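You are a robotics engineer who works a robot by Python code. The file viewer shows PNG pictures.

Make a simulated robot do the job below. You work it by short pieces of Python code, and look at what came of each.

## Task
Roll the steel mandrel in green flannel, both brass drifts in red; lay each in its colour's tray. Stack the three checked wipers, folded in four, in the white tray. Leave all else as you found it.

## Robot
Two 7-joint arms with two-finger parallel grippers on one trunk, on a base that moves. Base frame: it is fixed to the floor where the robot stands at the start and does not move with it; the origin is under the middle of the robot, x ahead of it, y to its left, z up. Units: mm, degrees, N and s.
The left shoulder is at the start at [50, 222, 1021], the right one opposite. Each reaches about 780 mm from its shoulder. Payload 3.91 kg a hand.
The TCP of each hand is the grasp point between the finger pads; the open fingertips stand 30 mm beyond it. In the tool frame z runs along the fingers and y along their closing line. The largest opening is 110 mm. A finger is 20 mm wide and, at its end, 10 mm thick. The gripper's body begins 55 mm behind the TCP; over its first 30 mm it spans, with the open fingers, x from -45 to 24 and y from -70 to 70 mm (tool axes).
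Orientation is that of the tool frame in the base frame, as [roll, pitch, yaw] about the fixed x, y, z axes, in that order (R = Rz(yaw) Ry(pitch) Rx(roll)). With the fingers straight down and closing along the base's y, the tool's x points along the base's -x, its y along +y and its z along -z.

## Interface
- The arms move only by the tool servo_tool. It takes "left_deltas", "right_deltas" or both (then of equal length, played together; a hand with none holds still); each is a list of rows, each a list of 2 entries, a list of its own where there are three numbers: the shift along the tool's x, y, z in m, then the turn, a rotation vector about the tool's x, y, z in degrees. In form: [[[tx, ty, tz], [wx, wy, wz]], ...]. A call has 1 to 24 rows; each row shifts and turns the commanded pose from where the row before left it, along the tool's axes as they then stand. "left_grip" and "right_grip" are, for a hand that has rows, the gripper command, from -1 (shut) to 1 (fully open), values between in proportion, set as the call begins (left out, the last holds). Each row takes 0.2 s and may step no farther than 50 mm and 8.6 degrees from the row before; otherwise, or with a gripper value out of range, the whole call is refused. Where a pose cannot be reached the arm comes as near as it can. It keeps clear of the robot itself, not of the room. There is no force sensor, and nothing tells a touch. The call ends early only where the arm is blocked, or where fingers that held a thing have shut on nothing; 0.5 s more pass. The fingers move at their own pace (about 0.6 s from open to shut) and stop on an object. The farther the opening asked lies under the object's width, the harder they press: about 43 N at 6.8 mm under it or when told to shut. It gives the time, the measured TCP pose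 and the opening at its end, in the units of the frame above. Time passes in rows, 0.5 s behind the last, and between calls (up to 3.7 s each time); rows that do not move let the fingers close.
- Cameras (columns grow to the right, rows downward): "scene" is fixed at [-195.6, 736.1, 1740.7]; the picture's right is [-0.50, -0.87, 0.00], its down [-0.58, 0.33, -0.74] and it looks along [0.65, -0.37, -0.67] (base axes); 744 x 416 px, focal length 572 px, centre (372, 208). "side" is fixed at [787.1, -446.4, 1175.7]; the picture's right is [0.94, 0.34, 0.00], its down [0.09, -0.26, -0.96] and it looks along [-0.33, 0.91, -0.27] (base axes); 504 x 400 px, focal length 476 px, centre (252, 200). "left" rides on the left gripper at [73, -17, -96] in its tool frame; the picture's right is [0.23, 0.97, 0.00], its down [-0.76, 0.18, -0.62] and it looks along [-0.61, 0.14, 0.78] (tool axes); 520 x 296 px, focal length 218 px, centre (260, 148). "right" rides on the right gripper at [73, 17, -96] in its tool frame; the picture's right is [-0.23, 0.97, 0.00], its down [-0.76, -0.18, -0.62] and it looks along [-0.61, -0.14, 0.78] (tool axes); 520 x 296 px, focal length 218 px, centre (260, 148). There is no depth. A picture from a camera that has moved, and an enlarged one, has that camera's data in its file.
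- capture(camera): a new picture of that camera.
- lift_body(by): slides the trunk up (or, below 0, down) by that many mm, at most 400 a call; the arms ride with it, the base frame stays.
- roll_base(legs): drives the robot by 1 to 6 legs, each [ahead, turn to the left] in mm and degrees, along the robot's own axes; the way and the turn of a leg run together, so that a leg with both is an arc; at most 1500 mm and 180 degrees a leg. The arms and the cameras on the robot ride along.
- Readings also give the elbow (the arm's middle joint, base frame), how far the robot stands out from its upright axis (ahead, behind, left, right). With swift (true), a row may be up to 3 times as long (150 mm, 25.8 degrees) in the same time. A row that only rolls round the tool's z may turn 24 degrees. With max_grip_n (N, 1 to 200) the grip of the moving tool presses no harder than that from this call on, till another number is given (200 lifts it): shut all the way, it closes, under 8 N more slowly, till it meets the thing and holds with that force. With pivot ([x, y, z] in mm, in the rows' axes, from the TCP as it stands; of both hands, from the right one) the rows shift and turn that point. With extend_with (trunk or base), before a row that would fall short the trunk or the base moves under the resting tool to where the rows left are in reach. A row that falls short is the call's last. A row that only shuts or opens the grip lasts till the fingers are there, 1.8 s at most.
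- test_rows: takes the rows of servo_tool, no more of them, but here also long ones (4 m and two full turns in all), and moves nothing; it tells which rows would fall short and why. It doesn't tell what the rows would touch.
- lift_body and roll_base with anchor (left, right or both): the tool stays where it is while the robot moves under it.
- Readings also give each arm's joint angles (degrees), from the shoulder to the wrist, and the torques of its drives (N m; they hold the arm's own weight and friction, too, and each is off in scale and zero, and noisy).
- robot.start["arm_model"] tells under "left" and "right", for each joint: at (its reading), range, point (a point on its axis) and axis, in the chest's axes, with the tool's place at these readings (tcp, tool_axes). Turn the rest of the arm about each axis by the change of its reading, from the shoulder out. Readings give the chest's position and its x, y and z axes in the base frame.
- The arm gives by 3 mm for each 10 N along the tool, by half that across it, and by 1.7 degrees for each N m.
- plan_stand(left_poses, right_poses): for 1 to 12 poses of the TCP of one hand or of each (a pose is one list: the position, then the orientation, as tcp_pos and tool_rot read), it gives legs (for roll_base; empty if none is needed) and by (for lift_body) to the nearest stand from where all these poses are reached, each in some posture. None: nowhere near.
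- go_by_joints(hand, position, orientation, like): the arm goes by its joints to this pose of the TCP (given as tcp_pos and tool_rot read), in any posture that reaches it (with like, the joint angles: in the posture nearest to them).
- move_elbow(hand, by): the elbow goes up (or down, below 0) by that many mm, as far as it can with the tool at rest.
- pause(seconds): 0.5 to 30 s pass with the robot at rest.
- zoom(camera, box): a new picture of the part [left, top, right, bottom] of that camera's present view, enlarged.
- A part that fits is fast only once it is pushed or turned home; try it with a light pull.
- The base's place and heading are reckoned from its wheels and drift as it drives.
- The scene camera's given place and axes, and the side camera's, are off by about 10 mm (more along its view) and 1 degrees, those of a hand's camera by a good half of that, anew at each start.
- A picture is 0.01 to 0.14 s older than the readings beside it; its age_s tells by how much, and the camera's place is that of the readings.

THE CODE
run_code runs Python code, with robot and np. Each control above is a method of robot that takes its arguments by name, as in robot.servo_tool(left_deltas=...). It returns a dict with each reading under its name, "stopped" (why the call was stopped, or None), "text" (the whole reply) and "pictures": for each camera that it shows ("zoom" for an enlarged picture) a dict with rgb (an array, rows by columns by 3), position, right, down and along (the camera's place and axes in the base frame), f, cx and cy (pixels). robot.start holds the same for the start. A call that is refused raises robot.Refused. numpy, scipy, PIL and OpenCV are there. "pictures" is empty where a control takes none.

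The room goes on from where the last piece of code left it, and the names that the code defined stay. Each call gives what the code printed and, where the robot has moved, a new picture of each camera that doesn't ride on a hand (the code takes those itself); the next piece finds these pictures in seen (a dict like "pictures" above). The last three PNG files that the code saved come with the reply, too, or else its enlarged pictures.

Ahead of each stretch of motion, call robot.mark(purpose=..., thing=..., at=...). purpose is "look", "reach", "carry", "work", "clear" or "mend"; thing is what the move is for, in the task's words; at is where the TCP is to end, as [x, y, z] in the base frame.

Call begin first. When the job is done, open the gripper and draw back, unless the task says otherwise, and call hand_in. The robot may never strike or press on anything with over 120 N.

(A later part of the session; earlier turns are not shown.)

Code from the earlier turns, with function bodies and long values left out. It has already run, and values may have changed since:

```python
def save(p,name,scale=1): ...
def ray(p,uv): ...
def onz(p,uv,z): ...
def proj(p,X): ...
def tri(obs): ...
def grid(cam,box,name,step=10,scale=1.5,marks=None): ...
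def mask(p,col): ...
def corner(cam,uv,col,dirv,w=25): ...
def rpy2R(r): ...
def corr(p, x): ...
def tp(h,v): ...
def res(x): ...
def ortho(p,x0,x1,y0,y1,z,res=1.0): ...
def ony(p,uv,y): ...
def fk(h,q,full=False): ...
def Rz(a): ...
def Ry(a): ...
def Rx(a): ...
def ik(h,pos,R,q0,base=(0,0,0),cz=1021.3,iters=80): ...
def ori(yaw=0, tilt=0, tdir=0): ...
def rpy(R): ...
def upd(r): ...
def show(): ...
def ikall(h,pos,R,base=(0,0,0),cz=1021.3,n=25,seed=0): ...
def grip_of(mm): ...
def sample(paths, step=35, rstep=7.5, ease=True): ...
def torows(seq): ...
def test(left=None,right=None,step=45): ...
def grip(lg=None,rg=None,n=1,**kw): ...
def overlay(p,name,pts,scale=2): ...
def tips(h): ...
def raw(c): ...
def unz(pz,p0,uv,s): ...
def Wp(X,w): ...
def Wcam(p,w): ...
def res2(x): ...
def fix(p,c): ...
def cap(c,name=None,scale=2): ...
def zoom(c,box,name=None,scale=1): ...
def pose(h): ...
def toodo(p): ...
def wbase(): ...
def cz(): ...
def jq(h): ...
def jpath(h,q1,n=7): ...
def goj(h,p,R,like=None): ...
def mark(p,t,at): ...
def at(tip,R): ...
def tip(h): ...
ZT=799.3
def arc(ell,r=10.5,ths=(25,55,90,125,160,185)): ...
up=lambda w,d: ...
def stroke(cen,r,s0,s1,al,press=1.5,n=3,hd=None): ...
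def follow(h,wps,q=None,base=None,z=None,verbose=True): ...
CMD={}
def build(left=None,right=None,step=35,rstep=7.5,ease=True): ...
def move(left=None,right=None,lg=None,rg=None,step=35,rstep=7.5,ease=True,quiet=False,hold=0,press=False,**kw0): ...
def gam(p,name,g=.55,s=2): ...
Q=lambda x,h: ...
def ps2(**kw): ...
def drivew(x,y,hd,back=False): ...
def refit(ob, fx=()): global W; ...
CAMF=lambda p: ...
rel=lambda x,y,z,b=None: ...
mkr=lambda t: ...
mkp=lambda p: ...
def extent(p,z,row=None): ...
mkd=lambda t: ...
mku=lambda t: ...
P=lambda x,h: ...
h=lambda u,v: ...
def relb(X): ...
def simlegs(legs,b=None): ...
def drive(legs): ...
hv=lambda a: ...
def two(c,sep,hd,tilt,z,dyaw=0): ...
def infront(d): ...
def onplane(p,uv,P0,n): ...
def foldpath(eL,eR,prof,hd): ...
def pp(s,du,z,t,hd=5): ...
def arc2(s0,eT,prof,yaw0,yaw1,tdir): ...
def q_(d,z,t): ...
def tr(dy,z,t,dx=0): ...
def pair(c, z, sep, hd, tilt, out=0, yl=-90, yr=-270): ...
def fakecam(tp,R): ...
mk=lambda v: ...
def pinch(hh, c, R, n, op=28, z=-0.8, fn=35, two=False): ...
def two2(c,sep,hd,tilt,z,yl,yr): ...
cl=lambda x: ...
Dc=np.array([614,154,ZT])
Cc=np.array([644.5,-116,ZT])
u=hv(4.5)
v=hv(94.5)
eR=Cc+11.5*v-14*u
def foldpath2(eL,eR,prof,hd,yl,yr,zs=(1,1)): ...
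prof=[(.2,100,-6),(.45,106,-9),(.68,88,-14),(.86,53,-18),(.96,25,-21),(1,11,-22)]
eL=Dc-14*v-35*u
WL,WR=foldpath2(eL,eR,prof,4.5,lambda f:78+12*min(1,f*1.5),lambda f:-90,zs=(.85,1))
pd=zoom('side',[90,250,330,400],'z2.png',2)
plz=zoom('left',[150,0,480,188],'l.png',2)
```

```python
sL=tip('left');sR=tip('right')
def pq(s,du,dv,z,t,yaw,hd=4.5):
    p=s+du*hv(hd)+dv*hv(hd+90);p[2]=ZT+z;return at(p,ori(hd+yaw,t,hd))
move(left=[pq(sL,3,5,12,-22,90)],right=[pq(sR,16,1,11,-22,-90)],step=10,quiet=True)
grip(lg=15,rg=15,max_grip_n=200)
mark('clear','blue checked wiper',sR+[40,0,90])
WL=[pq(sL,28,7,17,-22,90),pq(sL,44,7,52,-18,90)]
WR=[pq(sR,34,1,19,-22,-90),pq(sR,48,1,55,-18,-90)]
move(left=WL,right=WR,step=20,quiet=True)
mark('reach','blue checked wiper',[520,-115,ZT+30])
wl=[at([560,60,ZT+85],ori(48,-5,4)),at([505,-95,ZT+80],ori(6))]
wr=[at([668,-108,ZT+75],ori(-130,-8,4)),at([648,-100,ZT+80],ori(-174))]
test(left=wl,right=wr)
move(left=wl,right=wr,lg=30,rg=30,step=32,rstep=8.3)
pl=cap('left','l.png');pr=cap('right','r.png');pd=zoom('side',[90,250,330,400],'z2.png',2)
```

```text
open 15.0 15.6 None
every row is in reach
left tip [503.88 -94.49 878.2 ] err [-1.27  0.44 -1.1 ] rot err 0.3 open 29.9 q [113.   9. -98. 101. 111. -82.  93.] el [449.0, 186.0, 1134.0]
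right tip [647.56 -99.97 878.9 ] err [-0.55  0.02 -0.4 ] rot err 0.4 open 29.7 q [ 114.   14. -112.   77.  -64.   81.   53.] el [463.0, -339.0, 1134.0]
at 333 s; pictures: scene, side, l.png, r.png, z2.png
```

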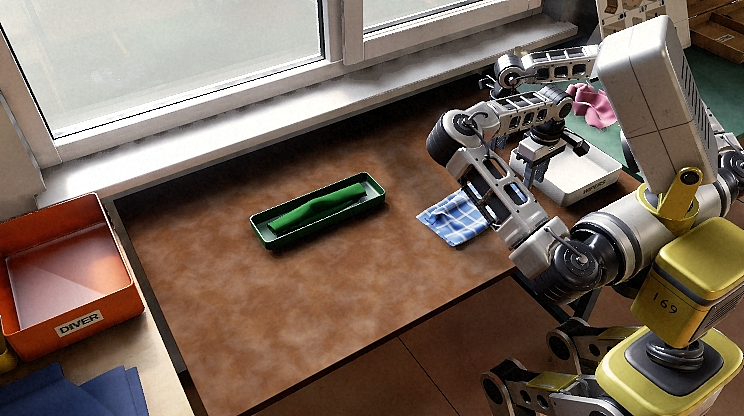

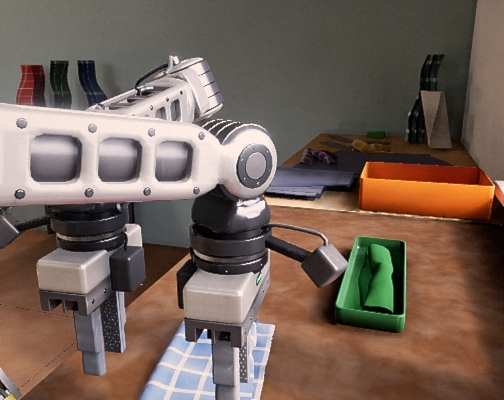

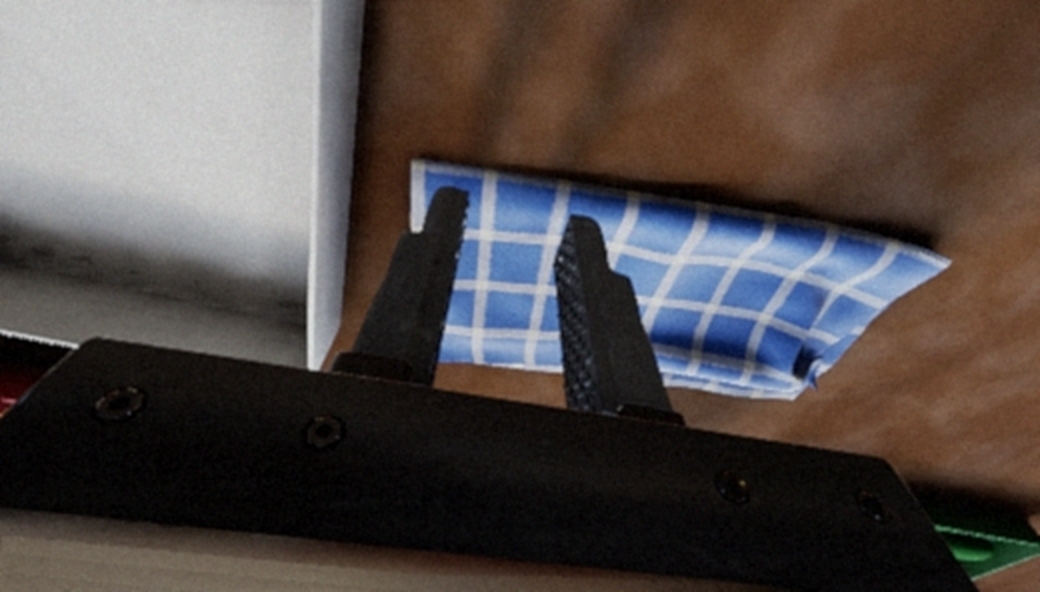

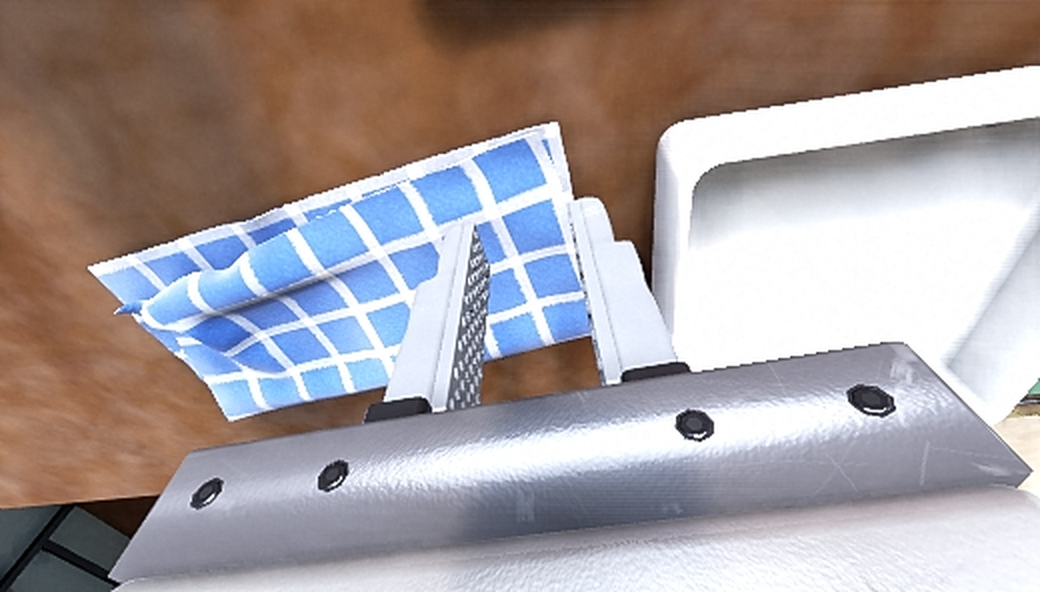

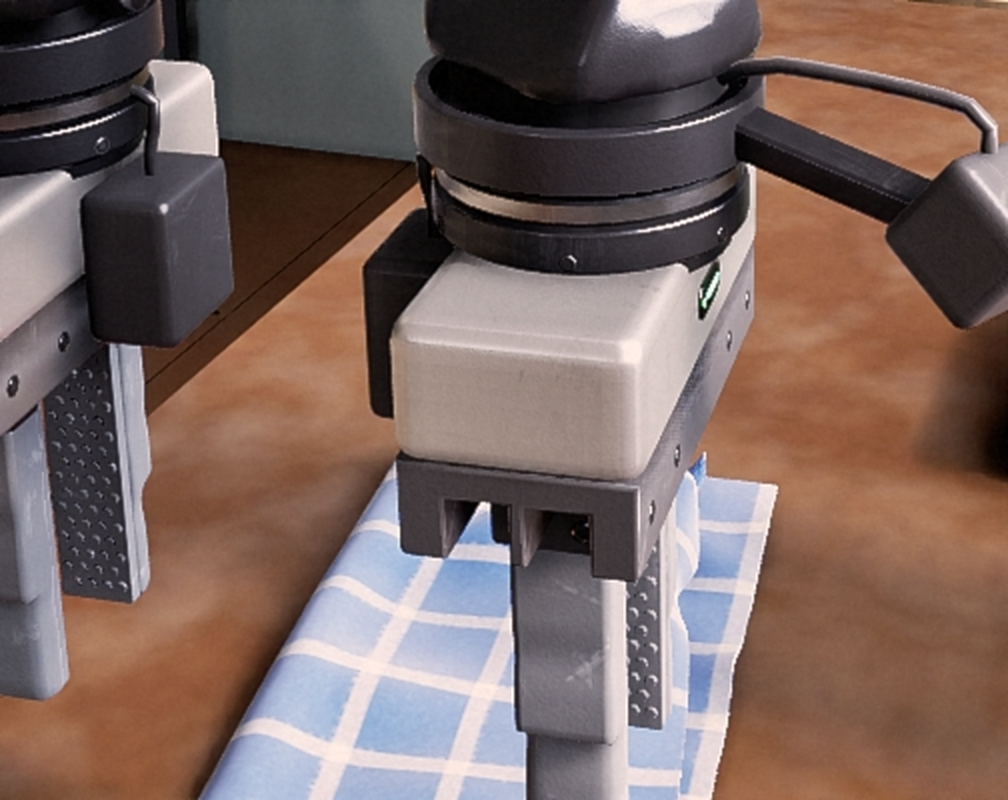

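```python
prz=zoom('right',[30,100,190,215],'r.png',2)
plz=zoom('left',[330,100,490,210],'l.png',2)
ps=zoom('scene',[405,180,495,255],'z1.png',2)
```

```text
at 333 s; pictures: r.png, l.png, z1.png
```

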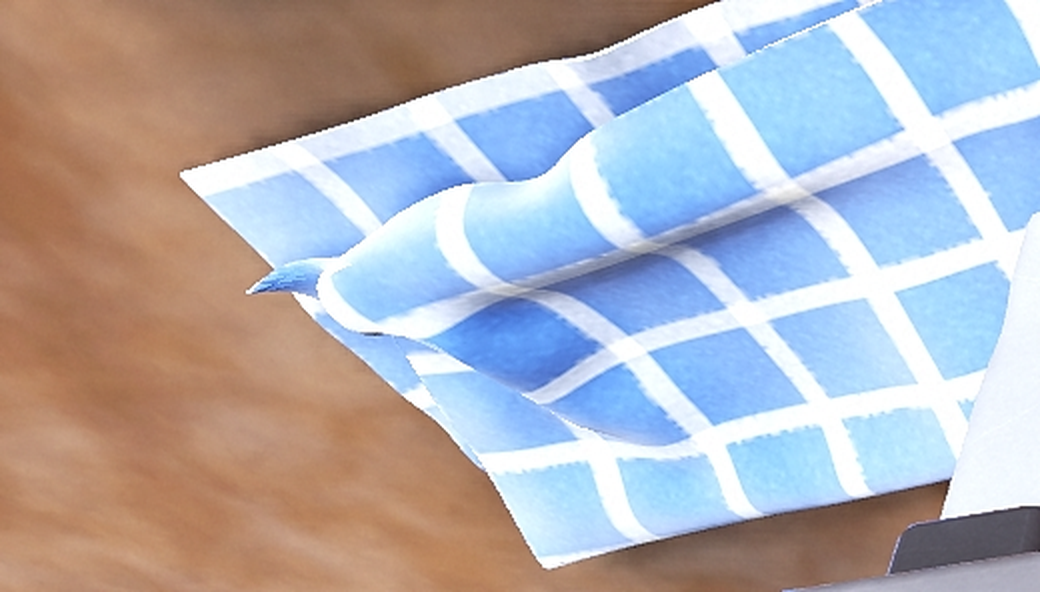

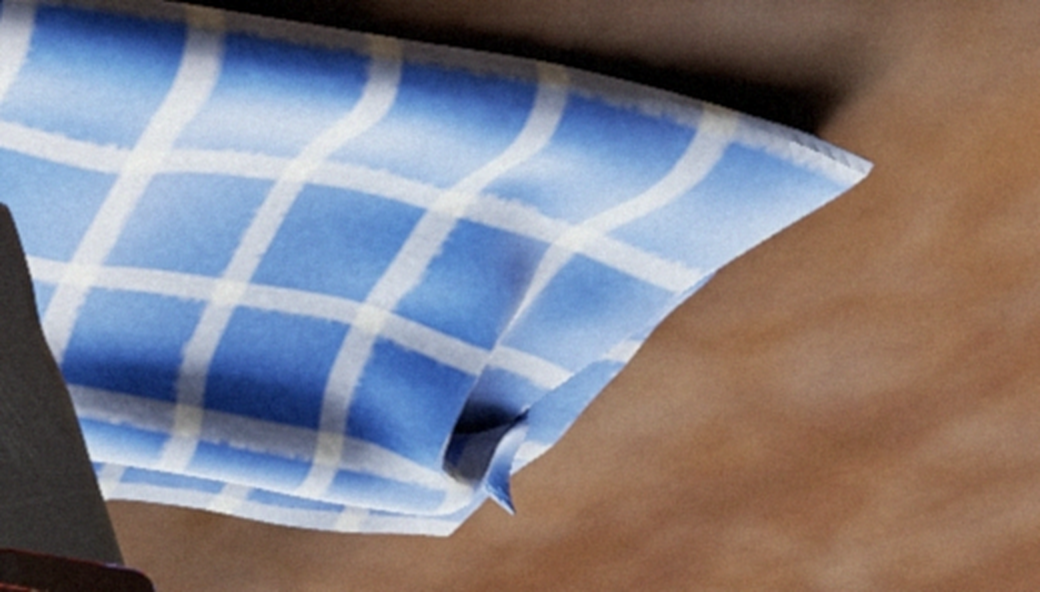

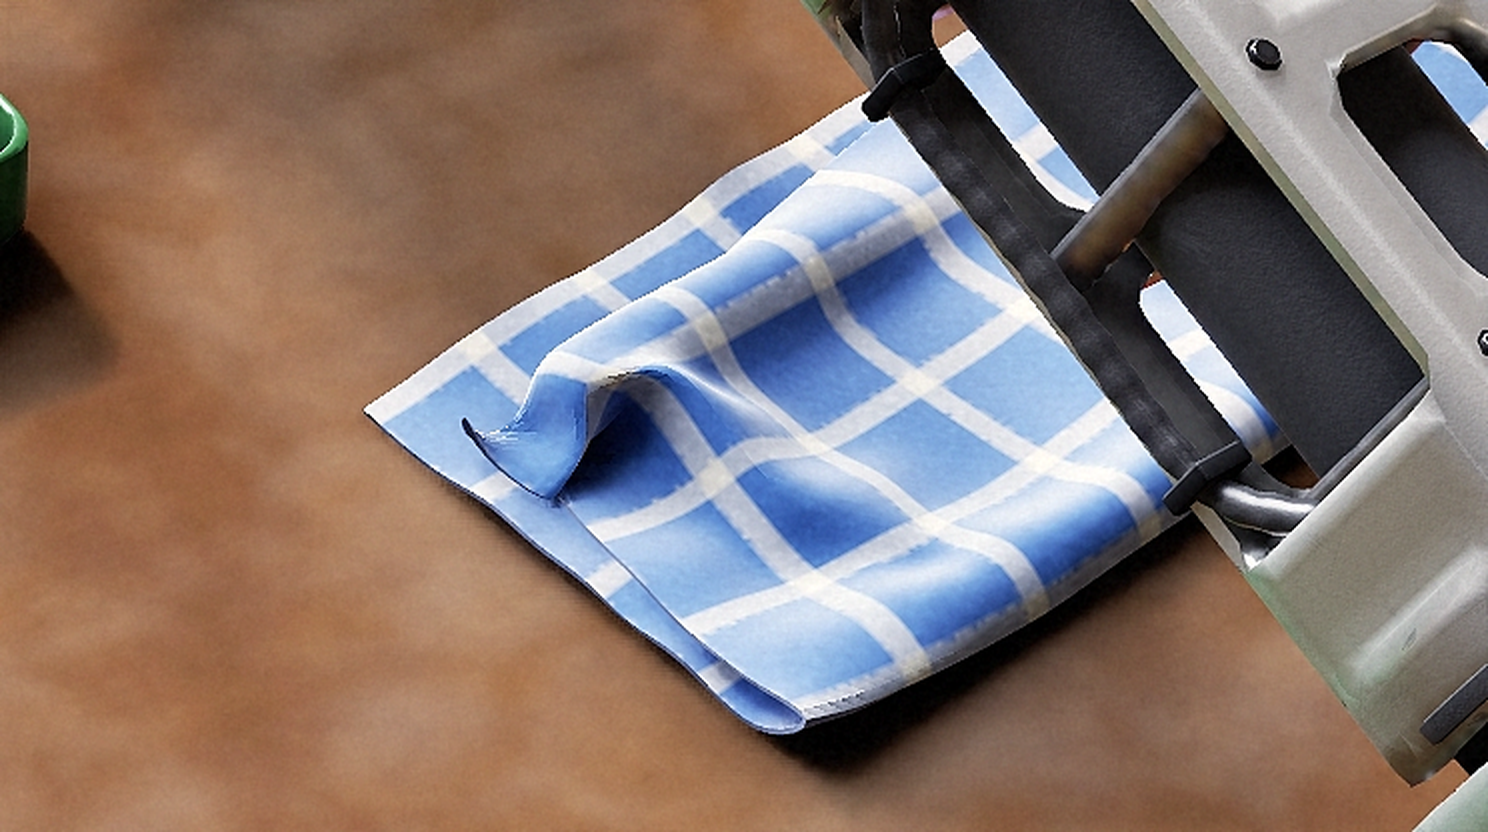

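```python
print('tip',tri([(prz,h(247,293)),(plz,h(513,515)),(ps,h(465,420))]))
print('D',tri([(prz,h(181,173)),(plz,h(447,535)),(ps,h(363,409))]))
print('base of tab',tri([(plz,h(527,412)),(ps,h(555,500))]))
print('ridge top',tri([(prz,h(378,333)),(plz,h(445,468)),(ps,h(612,376))]))
print('edge@31',tri([(prz,h(325,270)),(ps,h(552,356))]))
print('edge@65',tri([(prz,h(455,186)),(ps,h(658,290))]))
print('207 end',tri([(plz,h(565,385)),(ps,h(590,535))]))
p1=zoom('scene',[420,205,455,230],'z1.png',1.5)
p2=zoom('left',[395,155,435,195],'l.png',1.5)
p3=zoom('right',[50,140,100,175],'r.png',1.5)
```

```text
tip (array([588.71, 144.46, 812.42]), [0.2, 2.0, 1.8])
D (array([613.15, 153.1 , 798.9 ]), [0.5, 1.6, 1.3])
base of tab (array([566.91, 135.26, 801.44]), [1.0, 1.0])
ridge top (array([578.64, 113.91, 817.61]), [1.8, 1.6, 0.8])
edge@31 (array([593.04, 119.9 , 814.17]), [1.0, 1.0])
edge@65 (array([605.72,  84.37, 807.52]), [2.4, 2.4])
207 end (array([555.06, 135.07, 802.21]), [1.9, 1.9])
at 333 s; pictures: z1.png, l.png, r.png
```

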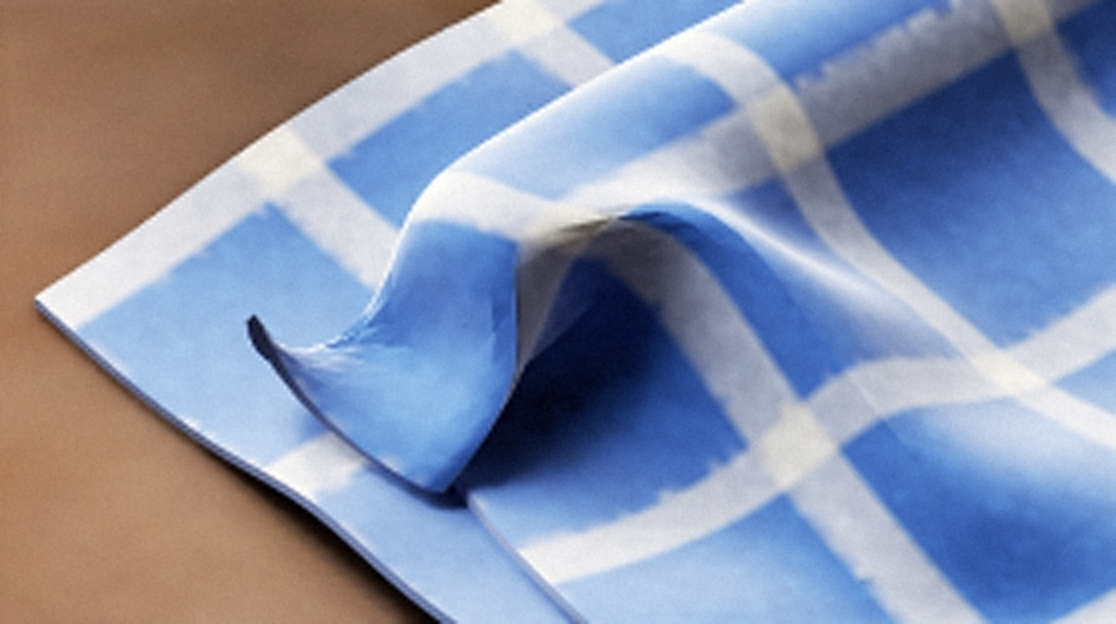

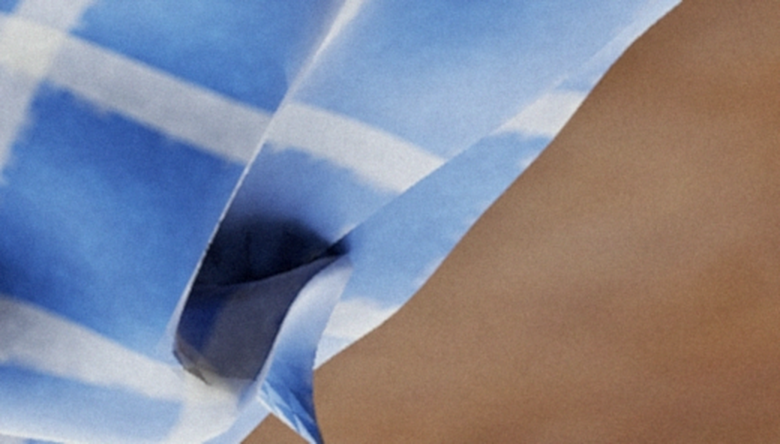

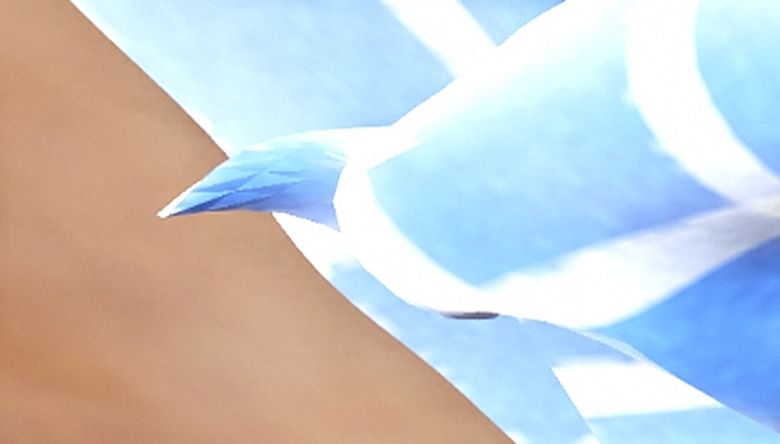

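```python
cs=np.array([569.5,131,ZT]);ds=hv(15)
mark('mend','blue checked wiper',at(cs,ori(-75))[0])
w=[at([545,60,ZT+75],ori(-45)),at(cs+[0,0,32],ori(-75,3,15))]
test(left=w)
move(left=w,lg=12,step=35,rstep=8.3,quiet=True)
move(left=[at(cs+[0,0,9],ori(-75,3,15)),at(cs+[0,0,1.6],ori(-75,3,15))],step=15,press=True)
zoom('left',[200,60,320,150],'l.png',1.5);zoom('side',[200,280,310,370],'z2.png',1.5)
```

```text
every row is in reach
left tip [569.87 131.02 803.24] err [0.31 0.06 2.34] rot err 0.2 open 12.1 q [ 100.   48. -101.  111.   92.  -83.  -14.] el [381.0, 364.0, 1053.0]
at 337 s; pictures: scene, side, l.png, z2.png
```

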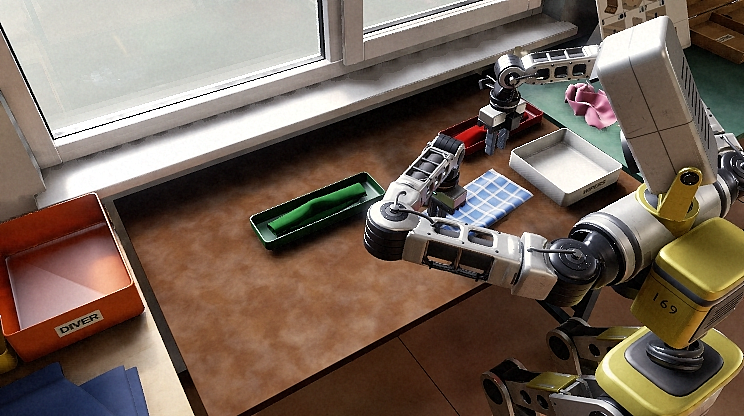

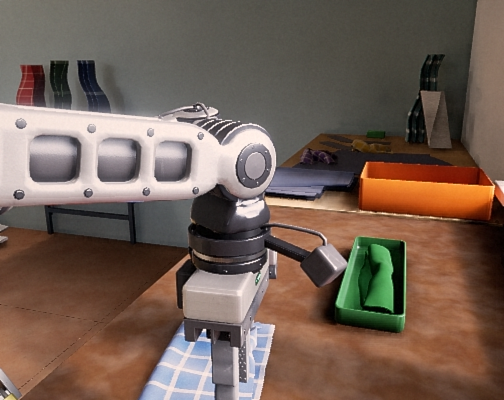

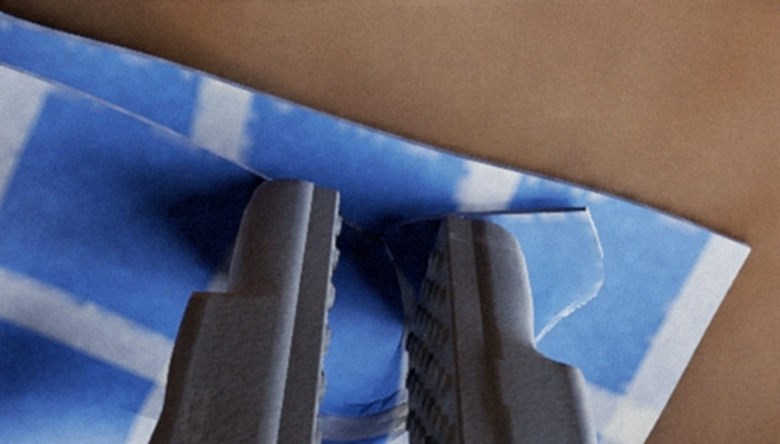

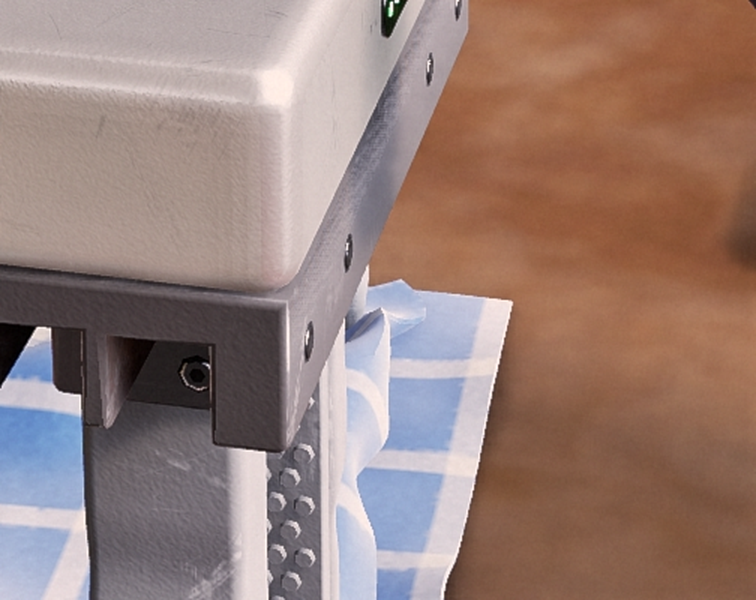

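```python
move(left=[at(cs+6*ds+[0,0,1.2],ori(-75,1.5,15))],lg=25,press=True,ease=False,quiet=True)
move(left=[at(cs+12*ds+[0,0,0.8],ori(-75,0,15))],lg=38,press=True,ease=False)
zoom('left',[190,50,340,160],'l.png',1.5);zoom('side',[200,280,310,370],'z2.png',1.5)
```

```text
left tip [581.74 133.24 803.  ] err [ 0.69 -0.81  2.9 ] rot err 0.3 open 37.6 q [  99.   46. -101.  105.   95.  -84.  -19.] el [388.0, 357.0, 1051.0]
at 339 s; pictures: scene, side, l.png, z2.png
```

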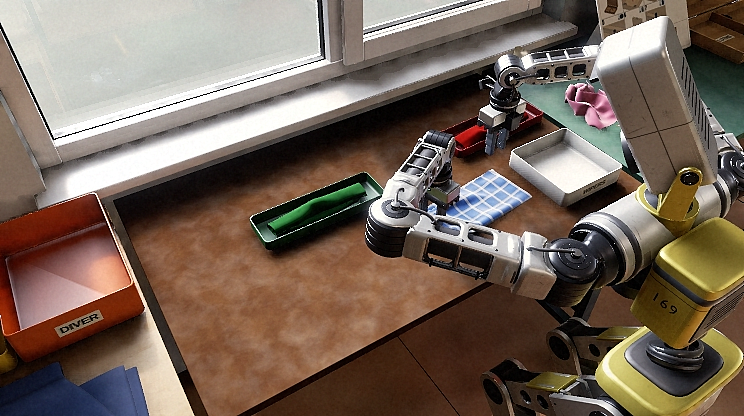

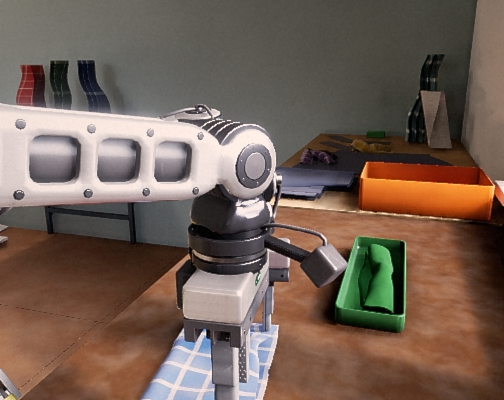

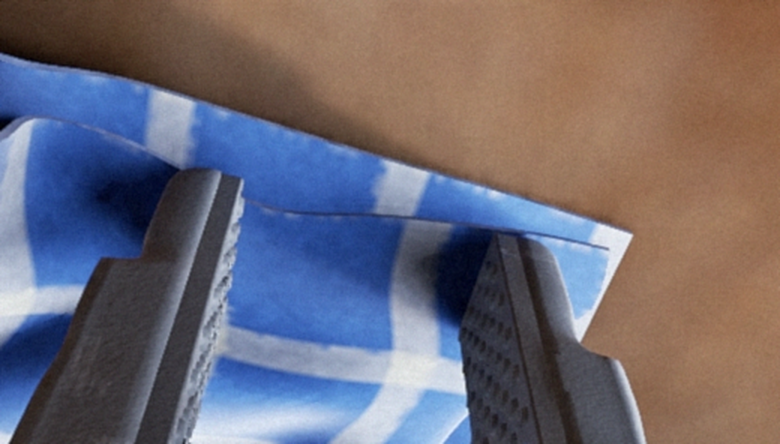

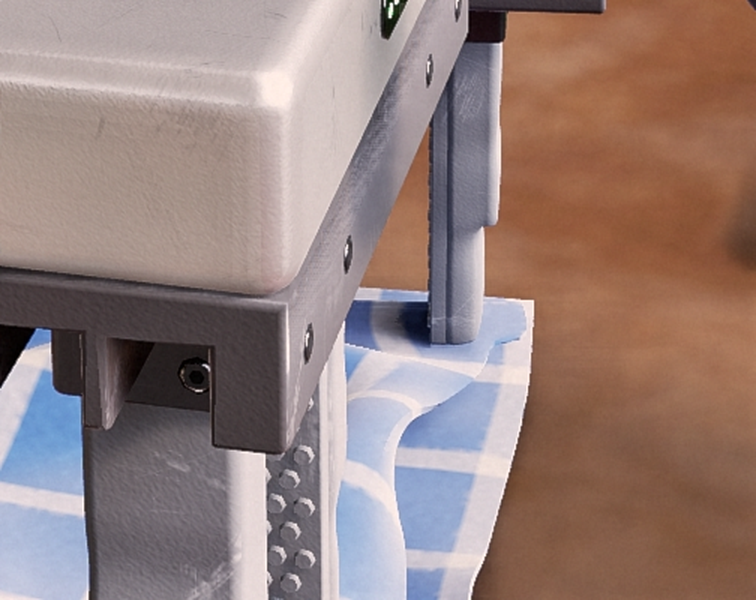

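```python
mark('reach','blue checked wiper',[525,-115,ZT+30])
p0=tip('left')
w=[at(p0+[0,0,35],ori(-75)),at([530,20,ZT+65],ori(-30)),at([512,-108,ZT+60],ori(6))]
move(left=w,lg=30,step=35,rstep=8.3)
plz=zoom('left',[120,20,340,190],'l.png',1.5);prz=zoom('right',[160,20,360,190],'r.png',1.5)
ortho(plz,490,680,-170,-60,802.5,0.2).save('o1.png');ortho(prz,490,680,-170,-60,802.5,0.2).save('o2.png')
ps=zoom('scene',[405,160,545,255],'z1.png',1.5)
```

```text
left tip [ 512.47 -108.28  859.5 ] err [ 0.48 -0.33  0.2 ] rot err 0.1 open 29.9 q [110.   6. -99.  98. 109. -81.  92.] el [456.0, 171.0, 1119.0]
at 342 s; pictures: scene, side, o1.png, o2.png, z1.png
```

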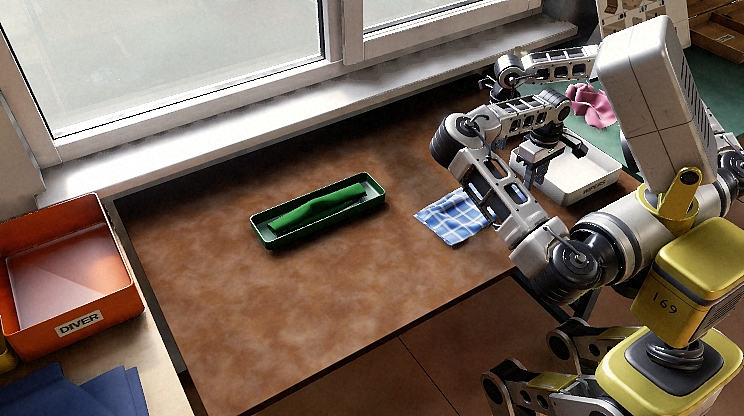

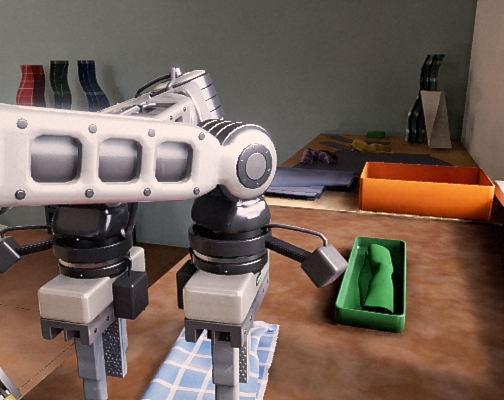

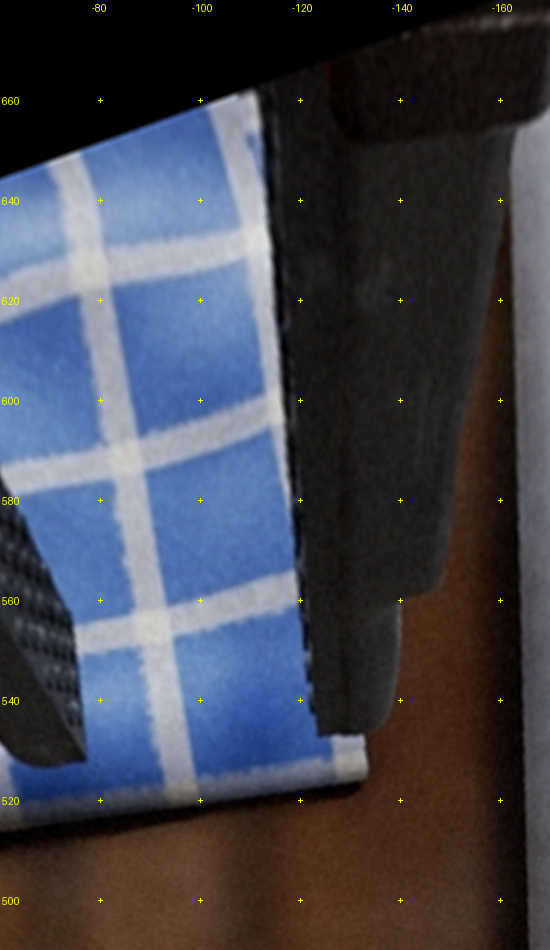

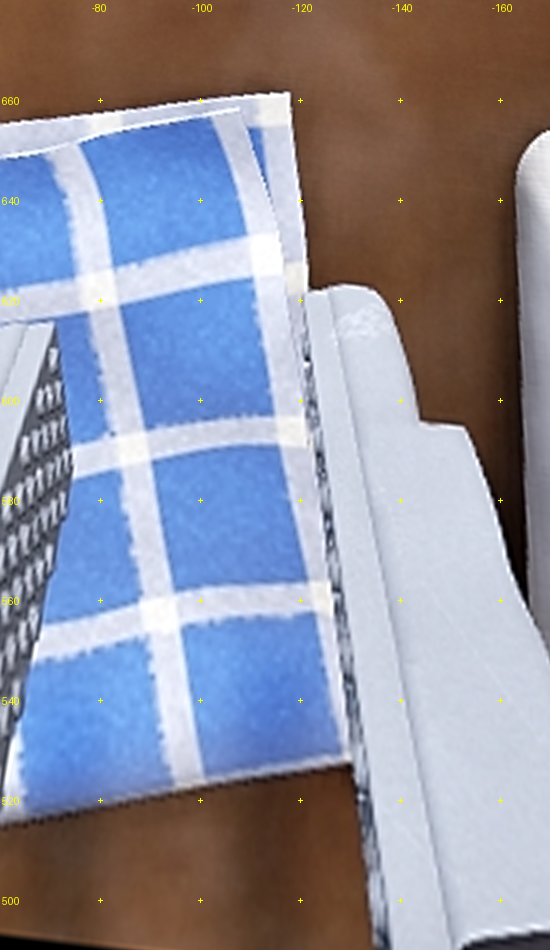

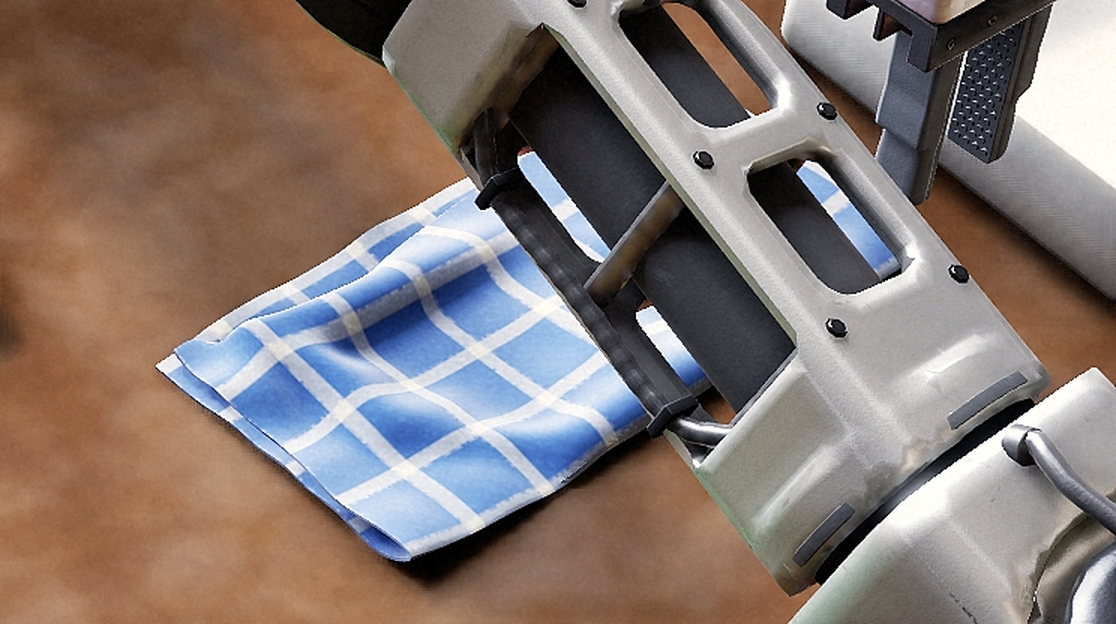

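```python
he=95.8;ne=hv(he);ce=np.array([590.5,-125.3,ZT])+10.5*ne
def pair(c,z,sep,hd,tilt,out=0,yl=-90,yr=-270):
    c=np.array([c[0],c[1],ZT+z]);v=hv(hd+90);T=Rz(hd)@Ry(-tilt)@Rz(-hd)
    return at(c+v*sep/2,T@ori(hd+yl,out,hd-90)),at(c-v*sep/2,T@ori(hd+yr,out,hd+90))
for out in [0,3,6]:
    L,R=zip(*[pair(ce,30,107.5,he,4,out),pair(ce,0,107.5,he,4,out)])
    print(out);test(left=list(L),right=list(R))
```

```text
0
every row is in reach
3
every row is in reach
6
every row is in reach
at 342 s; pictures: scene, side
```

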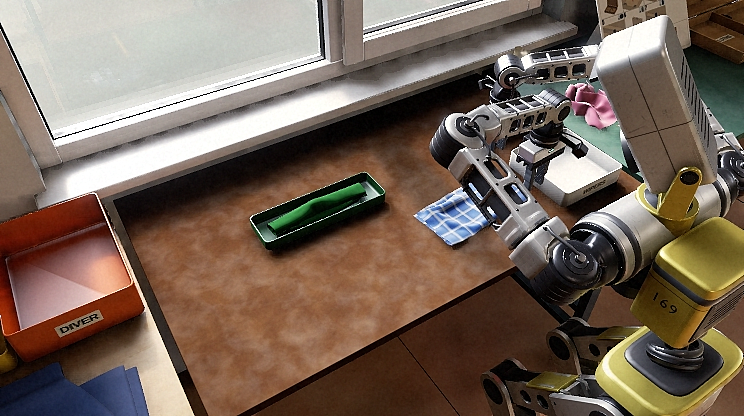

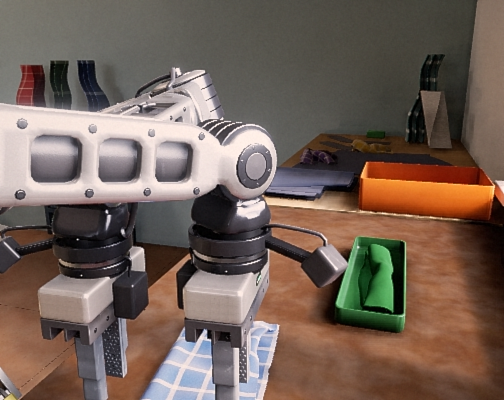

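```python
def mv2(ws,**kw):
    L,R=zip(*ws);return move(left=list(L),right=list(R),**kw)
def test2(ws):
    L,R=zip(*ws);test(left=list(L),right=list(R))
def fol2(ws):
    L,R=zip(*ws);follow('left',L);print();follow('right',R)
mark('reach','blue checked wiper',pair(ce,0,107.5,he,4,1.5)[1][0])
mv2([pair(ce,32,110,he,4,1.5),pair(ce,12,107.5,he,4,1.5),pair(ce,-0.3,107.5,he,4,1.5)],lg=28,rg=28,step=20,press=True)
plz=zoom('left',[170,40,350,170],'l.png',1.5);prz=zoom('right',[170,40,350,170],'r.png',1.5)
carry=[pair((588,-100),45,107.5,he,4,1.5),pair((575,-85),130,107.5,88,8,1.5),pair((545,-110),225,107.5,65,13,1.5),pair((490,-185),303,107.5,28,18,1.5),pair((428,-262),303,107.5,3,18,1.5),pair((426,-270),272,107.5,2,15,1.5)]
fol2(carry)
```

```text
left tip [ 536.1  -119.61  801.47] err [0.23 0.79 2.48] rot err 0.3 open 26.6 q [ 104.   -1. -106.   89.  104.  -79.   90.] el [465.0, 137.0, 1091.0]
right tip [ 642.77 -108.93  801.68] err [-0.32  0.53  2.68] rot err 0.4 open 29.7 q [ 106.   18. -114.   82.  -68.   72.   53.] el [472.0, -359.0, 1094.0]
   [ 534. -108.  874.] [ 109.    3. -103.   92.  108.  -82.   89.] 0.1 [ 477.  158. 1117.]
   [520. -87. 959.] [118.   5. -97.  92. 115. -93.  80.] 0.0 [ 457.  169. 1163.]
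   [ 493.  -93. 1054.] [ 129.    2.  -90.   88.  121. -103.   58.] 0.0 [ 425.  154. 1210.]
   [ 456. -141. 1131.] [ 137.   -5.  -80.   79.  119. -108.   24.] 0.0 [ 392.  116. 1242.]
   [ 416. -208. 1131.] [ 137.  -14.  -72.   75.  115. -104.    8.] 0.2 [ 387.   71. 1234.]
   [ 416. -216. 1100.] [ 133.  -15.  -74.   78.  115. -102.    9.] 0.1 [ 401.   67. 1218.]

   [642. -97. 874.] [ 110.   16. -112.   79.  -64.   76.   53.] 0.1 [ 489. -344. 1114.]
   [629. -91. 959.] [ 118.   18. -108.   80.  -57.   81.   60.] 0.2 [ 470. -356. 1153.]
   [ 592. -139. 1054.] [ 132.   30. -107.   90.  -51.   83.   84.] 0.0 [ 417. -416. 1197.]
   [ 507. -238. 1131.] [ 153.   49. -108.  107.  -50.   92.  122.] 0.0 [ 317. -499. 1207.]
   [ 422. -317. 1131.] [ 166.   65. -106.  120.  -49.  108.  148.] 0.0 [ 261. -550. 1162.]
   [ 420. -325. 1100.] [ 165.   68. -109.  124.  -50.  107.  149.] 0.1 [ 260. -558. 1144.]
at 343 s; pictures: scene, side, l.png, r.png
```

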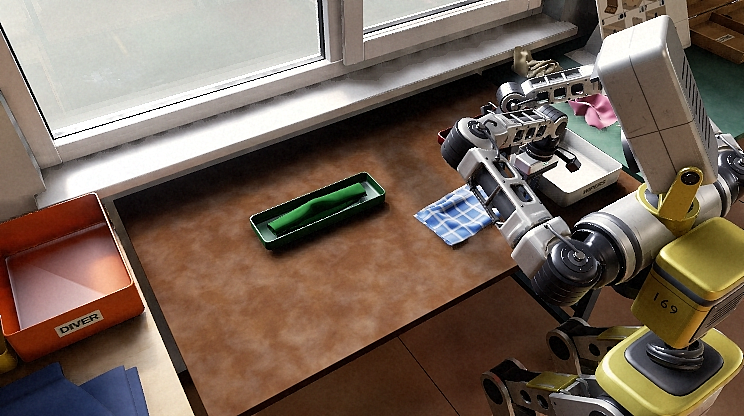

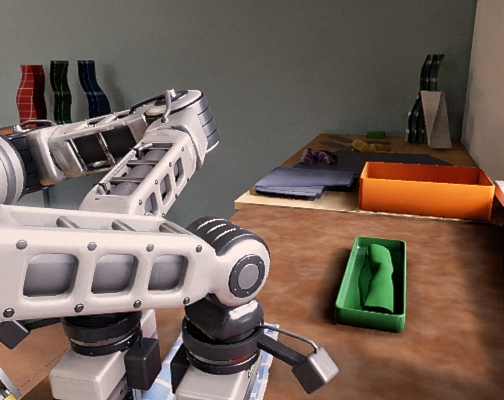

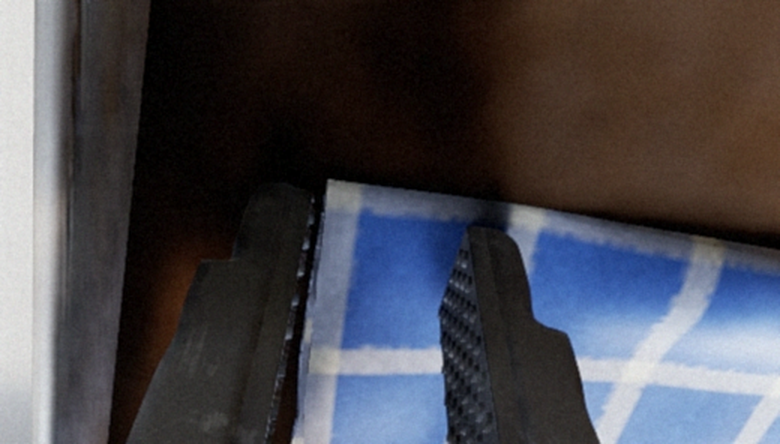

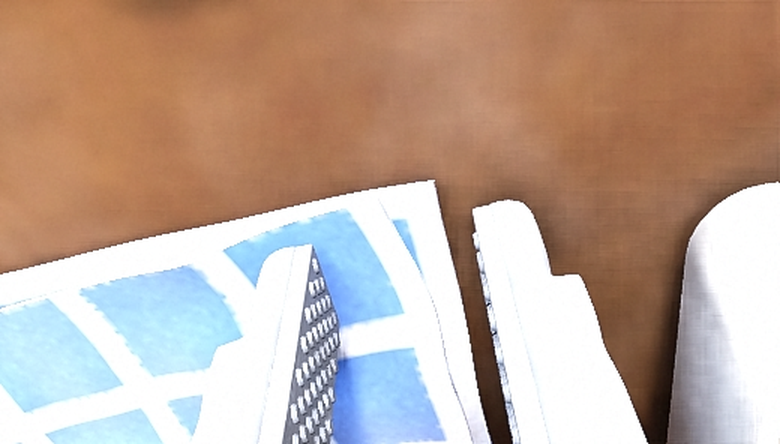

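```python
mv2([pair(ce+6*ne,-0.3,107.5,he,4,1.5)],lg=15,rg=16,press=True,ease=False,quiet=True)
mv2([pair(ce+11*ne,0.3,107.5,he,4,1.5)],lg=0,rg=0,press=True,ease=False,hold=2,max_grip_n=35)
mark('carry','blue checked wiper',pair((507,-266),14,107.5,2,18,1.5)[1][0])
mv2([pair(ce+20*ne,45,107.5,he,4,1.5)],step=20)
plz=zoom('left',[150,20,390,190],'l.png',1.5);prz=zoom('right',[130,20,370,190],'r.png',1.5)
```

```text
left tip [ 535.21 -109.4   801.78] err [ 0.41 -0.05  2.18] rot err 0.1 open 2.2 q [ 105.    1. -106.   91.  104.  -78.   90.] el [465.0, 146.0, 1093.0]
right tip [641.95 -97.44 802.58] err [0.06 0.98 2.98] rot err 0.2 open 2.2 q [ 106.   16. -114.   80.  -68.   72.   54.] el [474.0, -350.0, 1093.0]
left tip [534.36 -99.46 844.08] err [ 0.58  0.89 -0.22] rot err 0.3 open 2.2 q [ 108.    4. -102.   93.  107.  -83.   89.] el [459.0, 160.0, 1112.0]
right tip [640.94 -89.74 844.28] err [-0.06 -0.18 -0.02] rot err 0.2 open 2.2 q [ 109.   16. -111.   79.  -65.   77.   54.] el [470.0, -346.0, 1112.0]
at 346 s; pictures: scene, side, l.png, r.png
```

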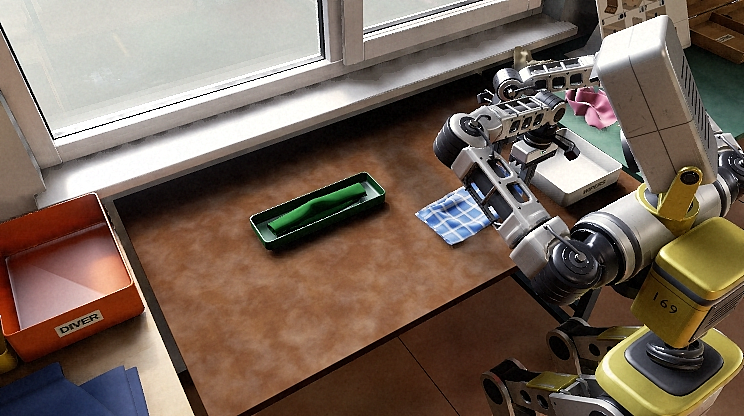

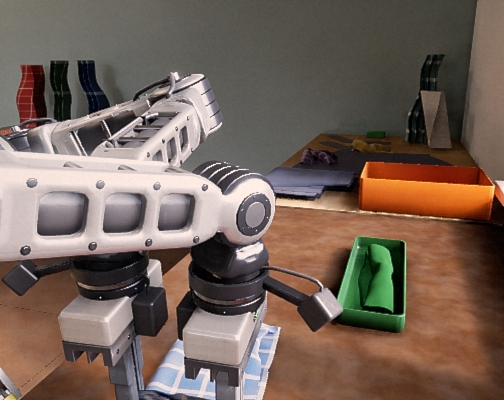

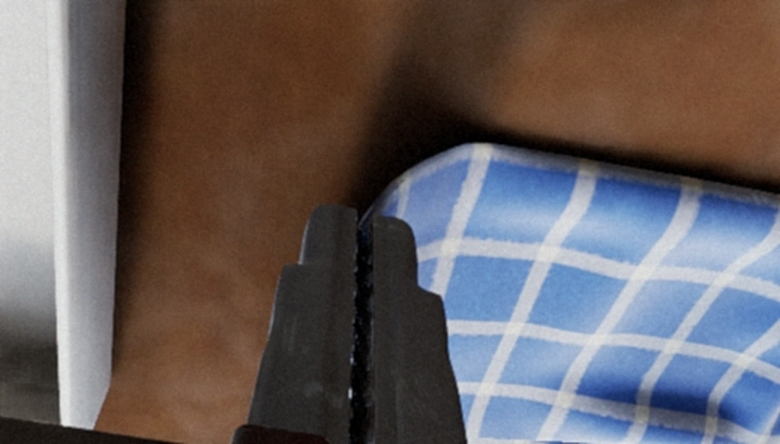

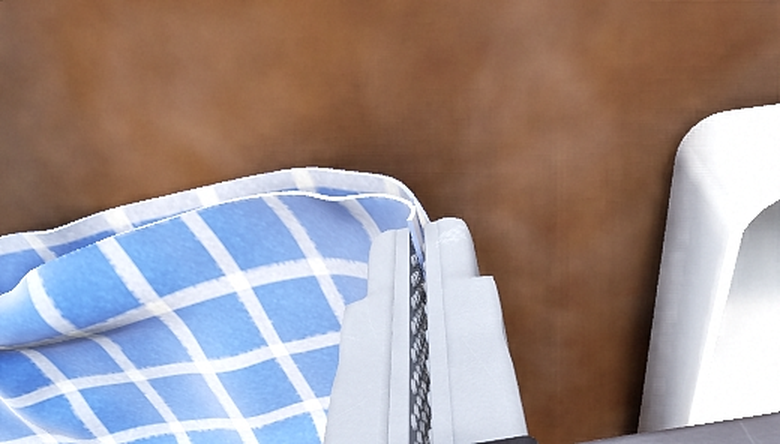

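```python
zoom('right',[235,75,295,125],'r.png',1.5)
r=upd(robot.lift_body(by=80));CMD.clear();print(r['stopped'],cz(),tip('left'),tip('right'))
carry=[pair((570,-70),190,107.5,84,10,1.5),pair((545,-95),262,107.5,62,14,1.5),pair((490,-180),303,107.5,28,16,1.5),pair((428,-262),303,107.5,3,15,1.5)]
test2(carry);fol2(carry)
```

```text
None 1102.0 [534.47 -99.71 923.68] [640.98 -89.05 923.58]
every row is in reach
   [ 515.  -69. 1019.] [117.   7. -99.  98. 113. -92.  78.] 0.2 [ 459.  182. 1236.]
   [ 493.  -76. 1090.] [125.   6. -92.  97. 117. -99.  59.] 0.3 [ 438.  173. 1274.]
   [ 457. -136. 1131.] [ 128.   -2.  -83.   93.  114. -100.   33.] 0.0 [ 426.  131. 1288.]
   [ 417. -208. 1131.] [128. -13. -77.  87. 112. -97.  15.] 0.3 [ 421.   76. 1280.]

   [ 624.  -81. 1019.] [ 117.   19. -108.   84.  -59.   76.   67.] 0.2 [ 474. -359. 1226.]
   [ 590. -127. 1090.] [ 129.   31. -108.   97.  -55.   76.   90.] 0.0 [ 426. -418. 1265.]
   [ 508. -232. 1131.] [ 148.   52. -112.  119.  -56.   83.  126.] 0.0 [ 329. -511. 1265.]
   [ 423. -317. 1131.] [ 162.   72. -111.  133.  -54.  101.  151.] 0.0 [ 263. -566. 1204.]
at 348 s; pictures: scene, side, r.png
```

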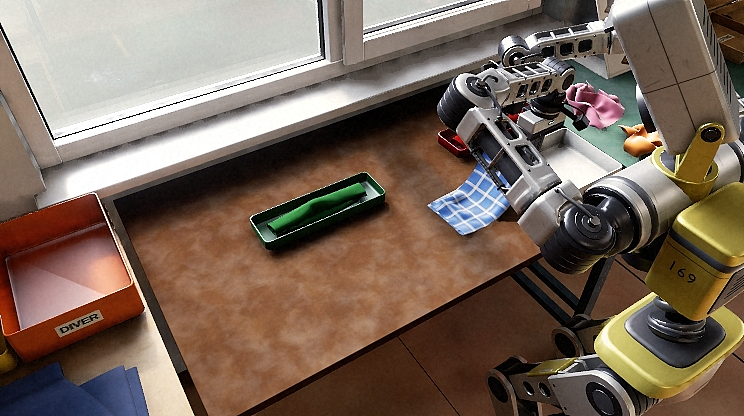

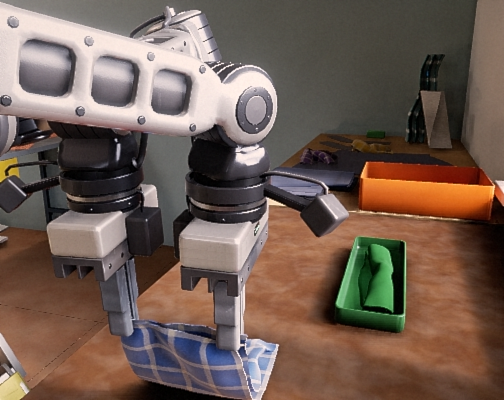

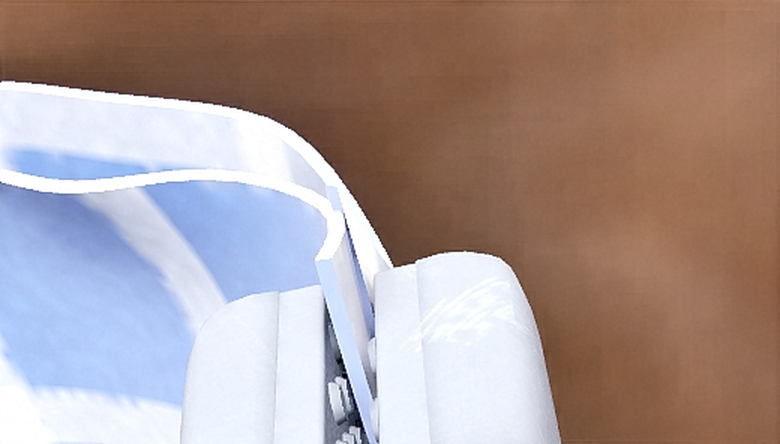

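```python
pd=zoom('side',[105,290,285,400],'z2.png',2)
mv2(carry,step=24,rstep=5)
ps=zoom('scene',[480,40,700,240],'z1.png',2);pl=cap('left','l.png');pr=cap('right')
```

```text
left tip [ 424.45 -208.4  1102.57] err [-0.89 -0.    0.23] rot err 0.3 open 2.4 q [128. -13. -77.  88. 112. -97.  15.] el [400.0, 73.0, 1282.0]
right tip [ 429.47 -315.5  1102.73] err [-1.34  0.04  0.43] rot err 0.3 open 2.2 q [ 155.   73. -103.  133.  -54.  103.  152.] el [249.0, -571.0, 1196.0]
at 353 s; pictures: scene, side, z2.png, z1.png, l.png
```

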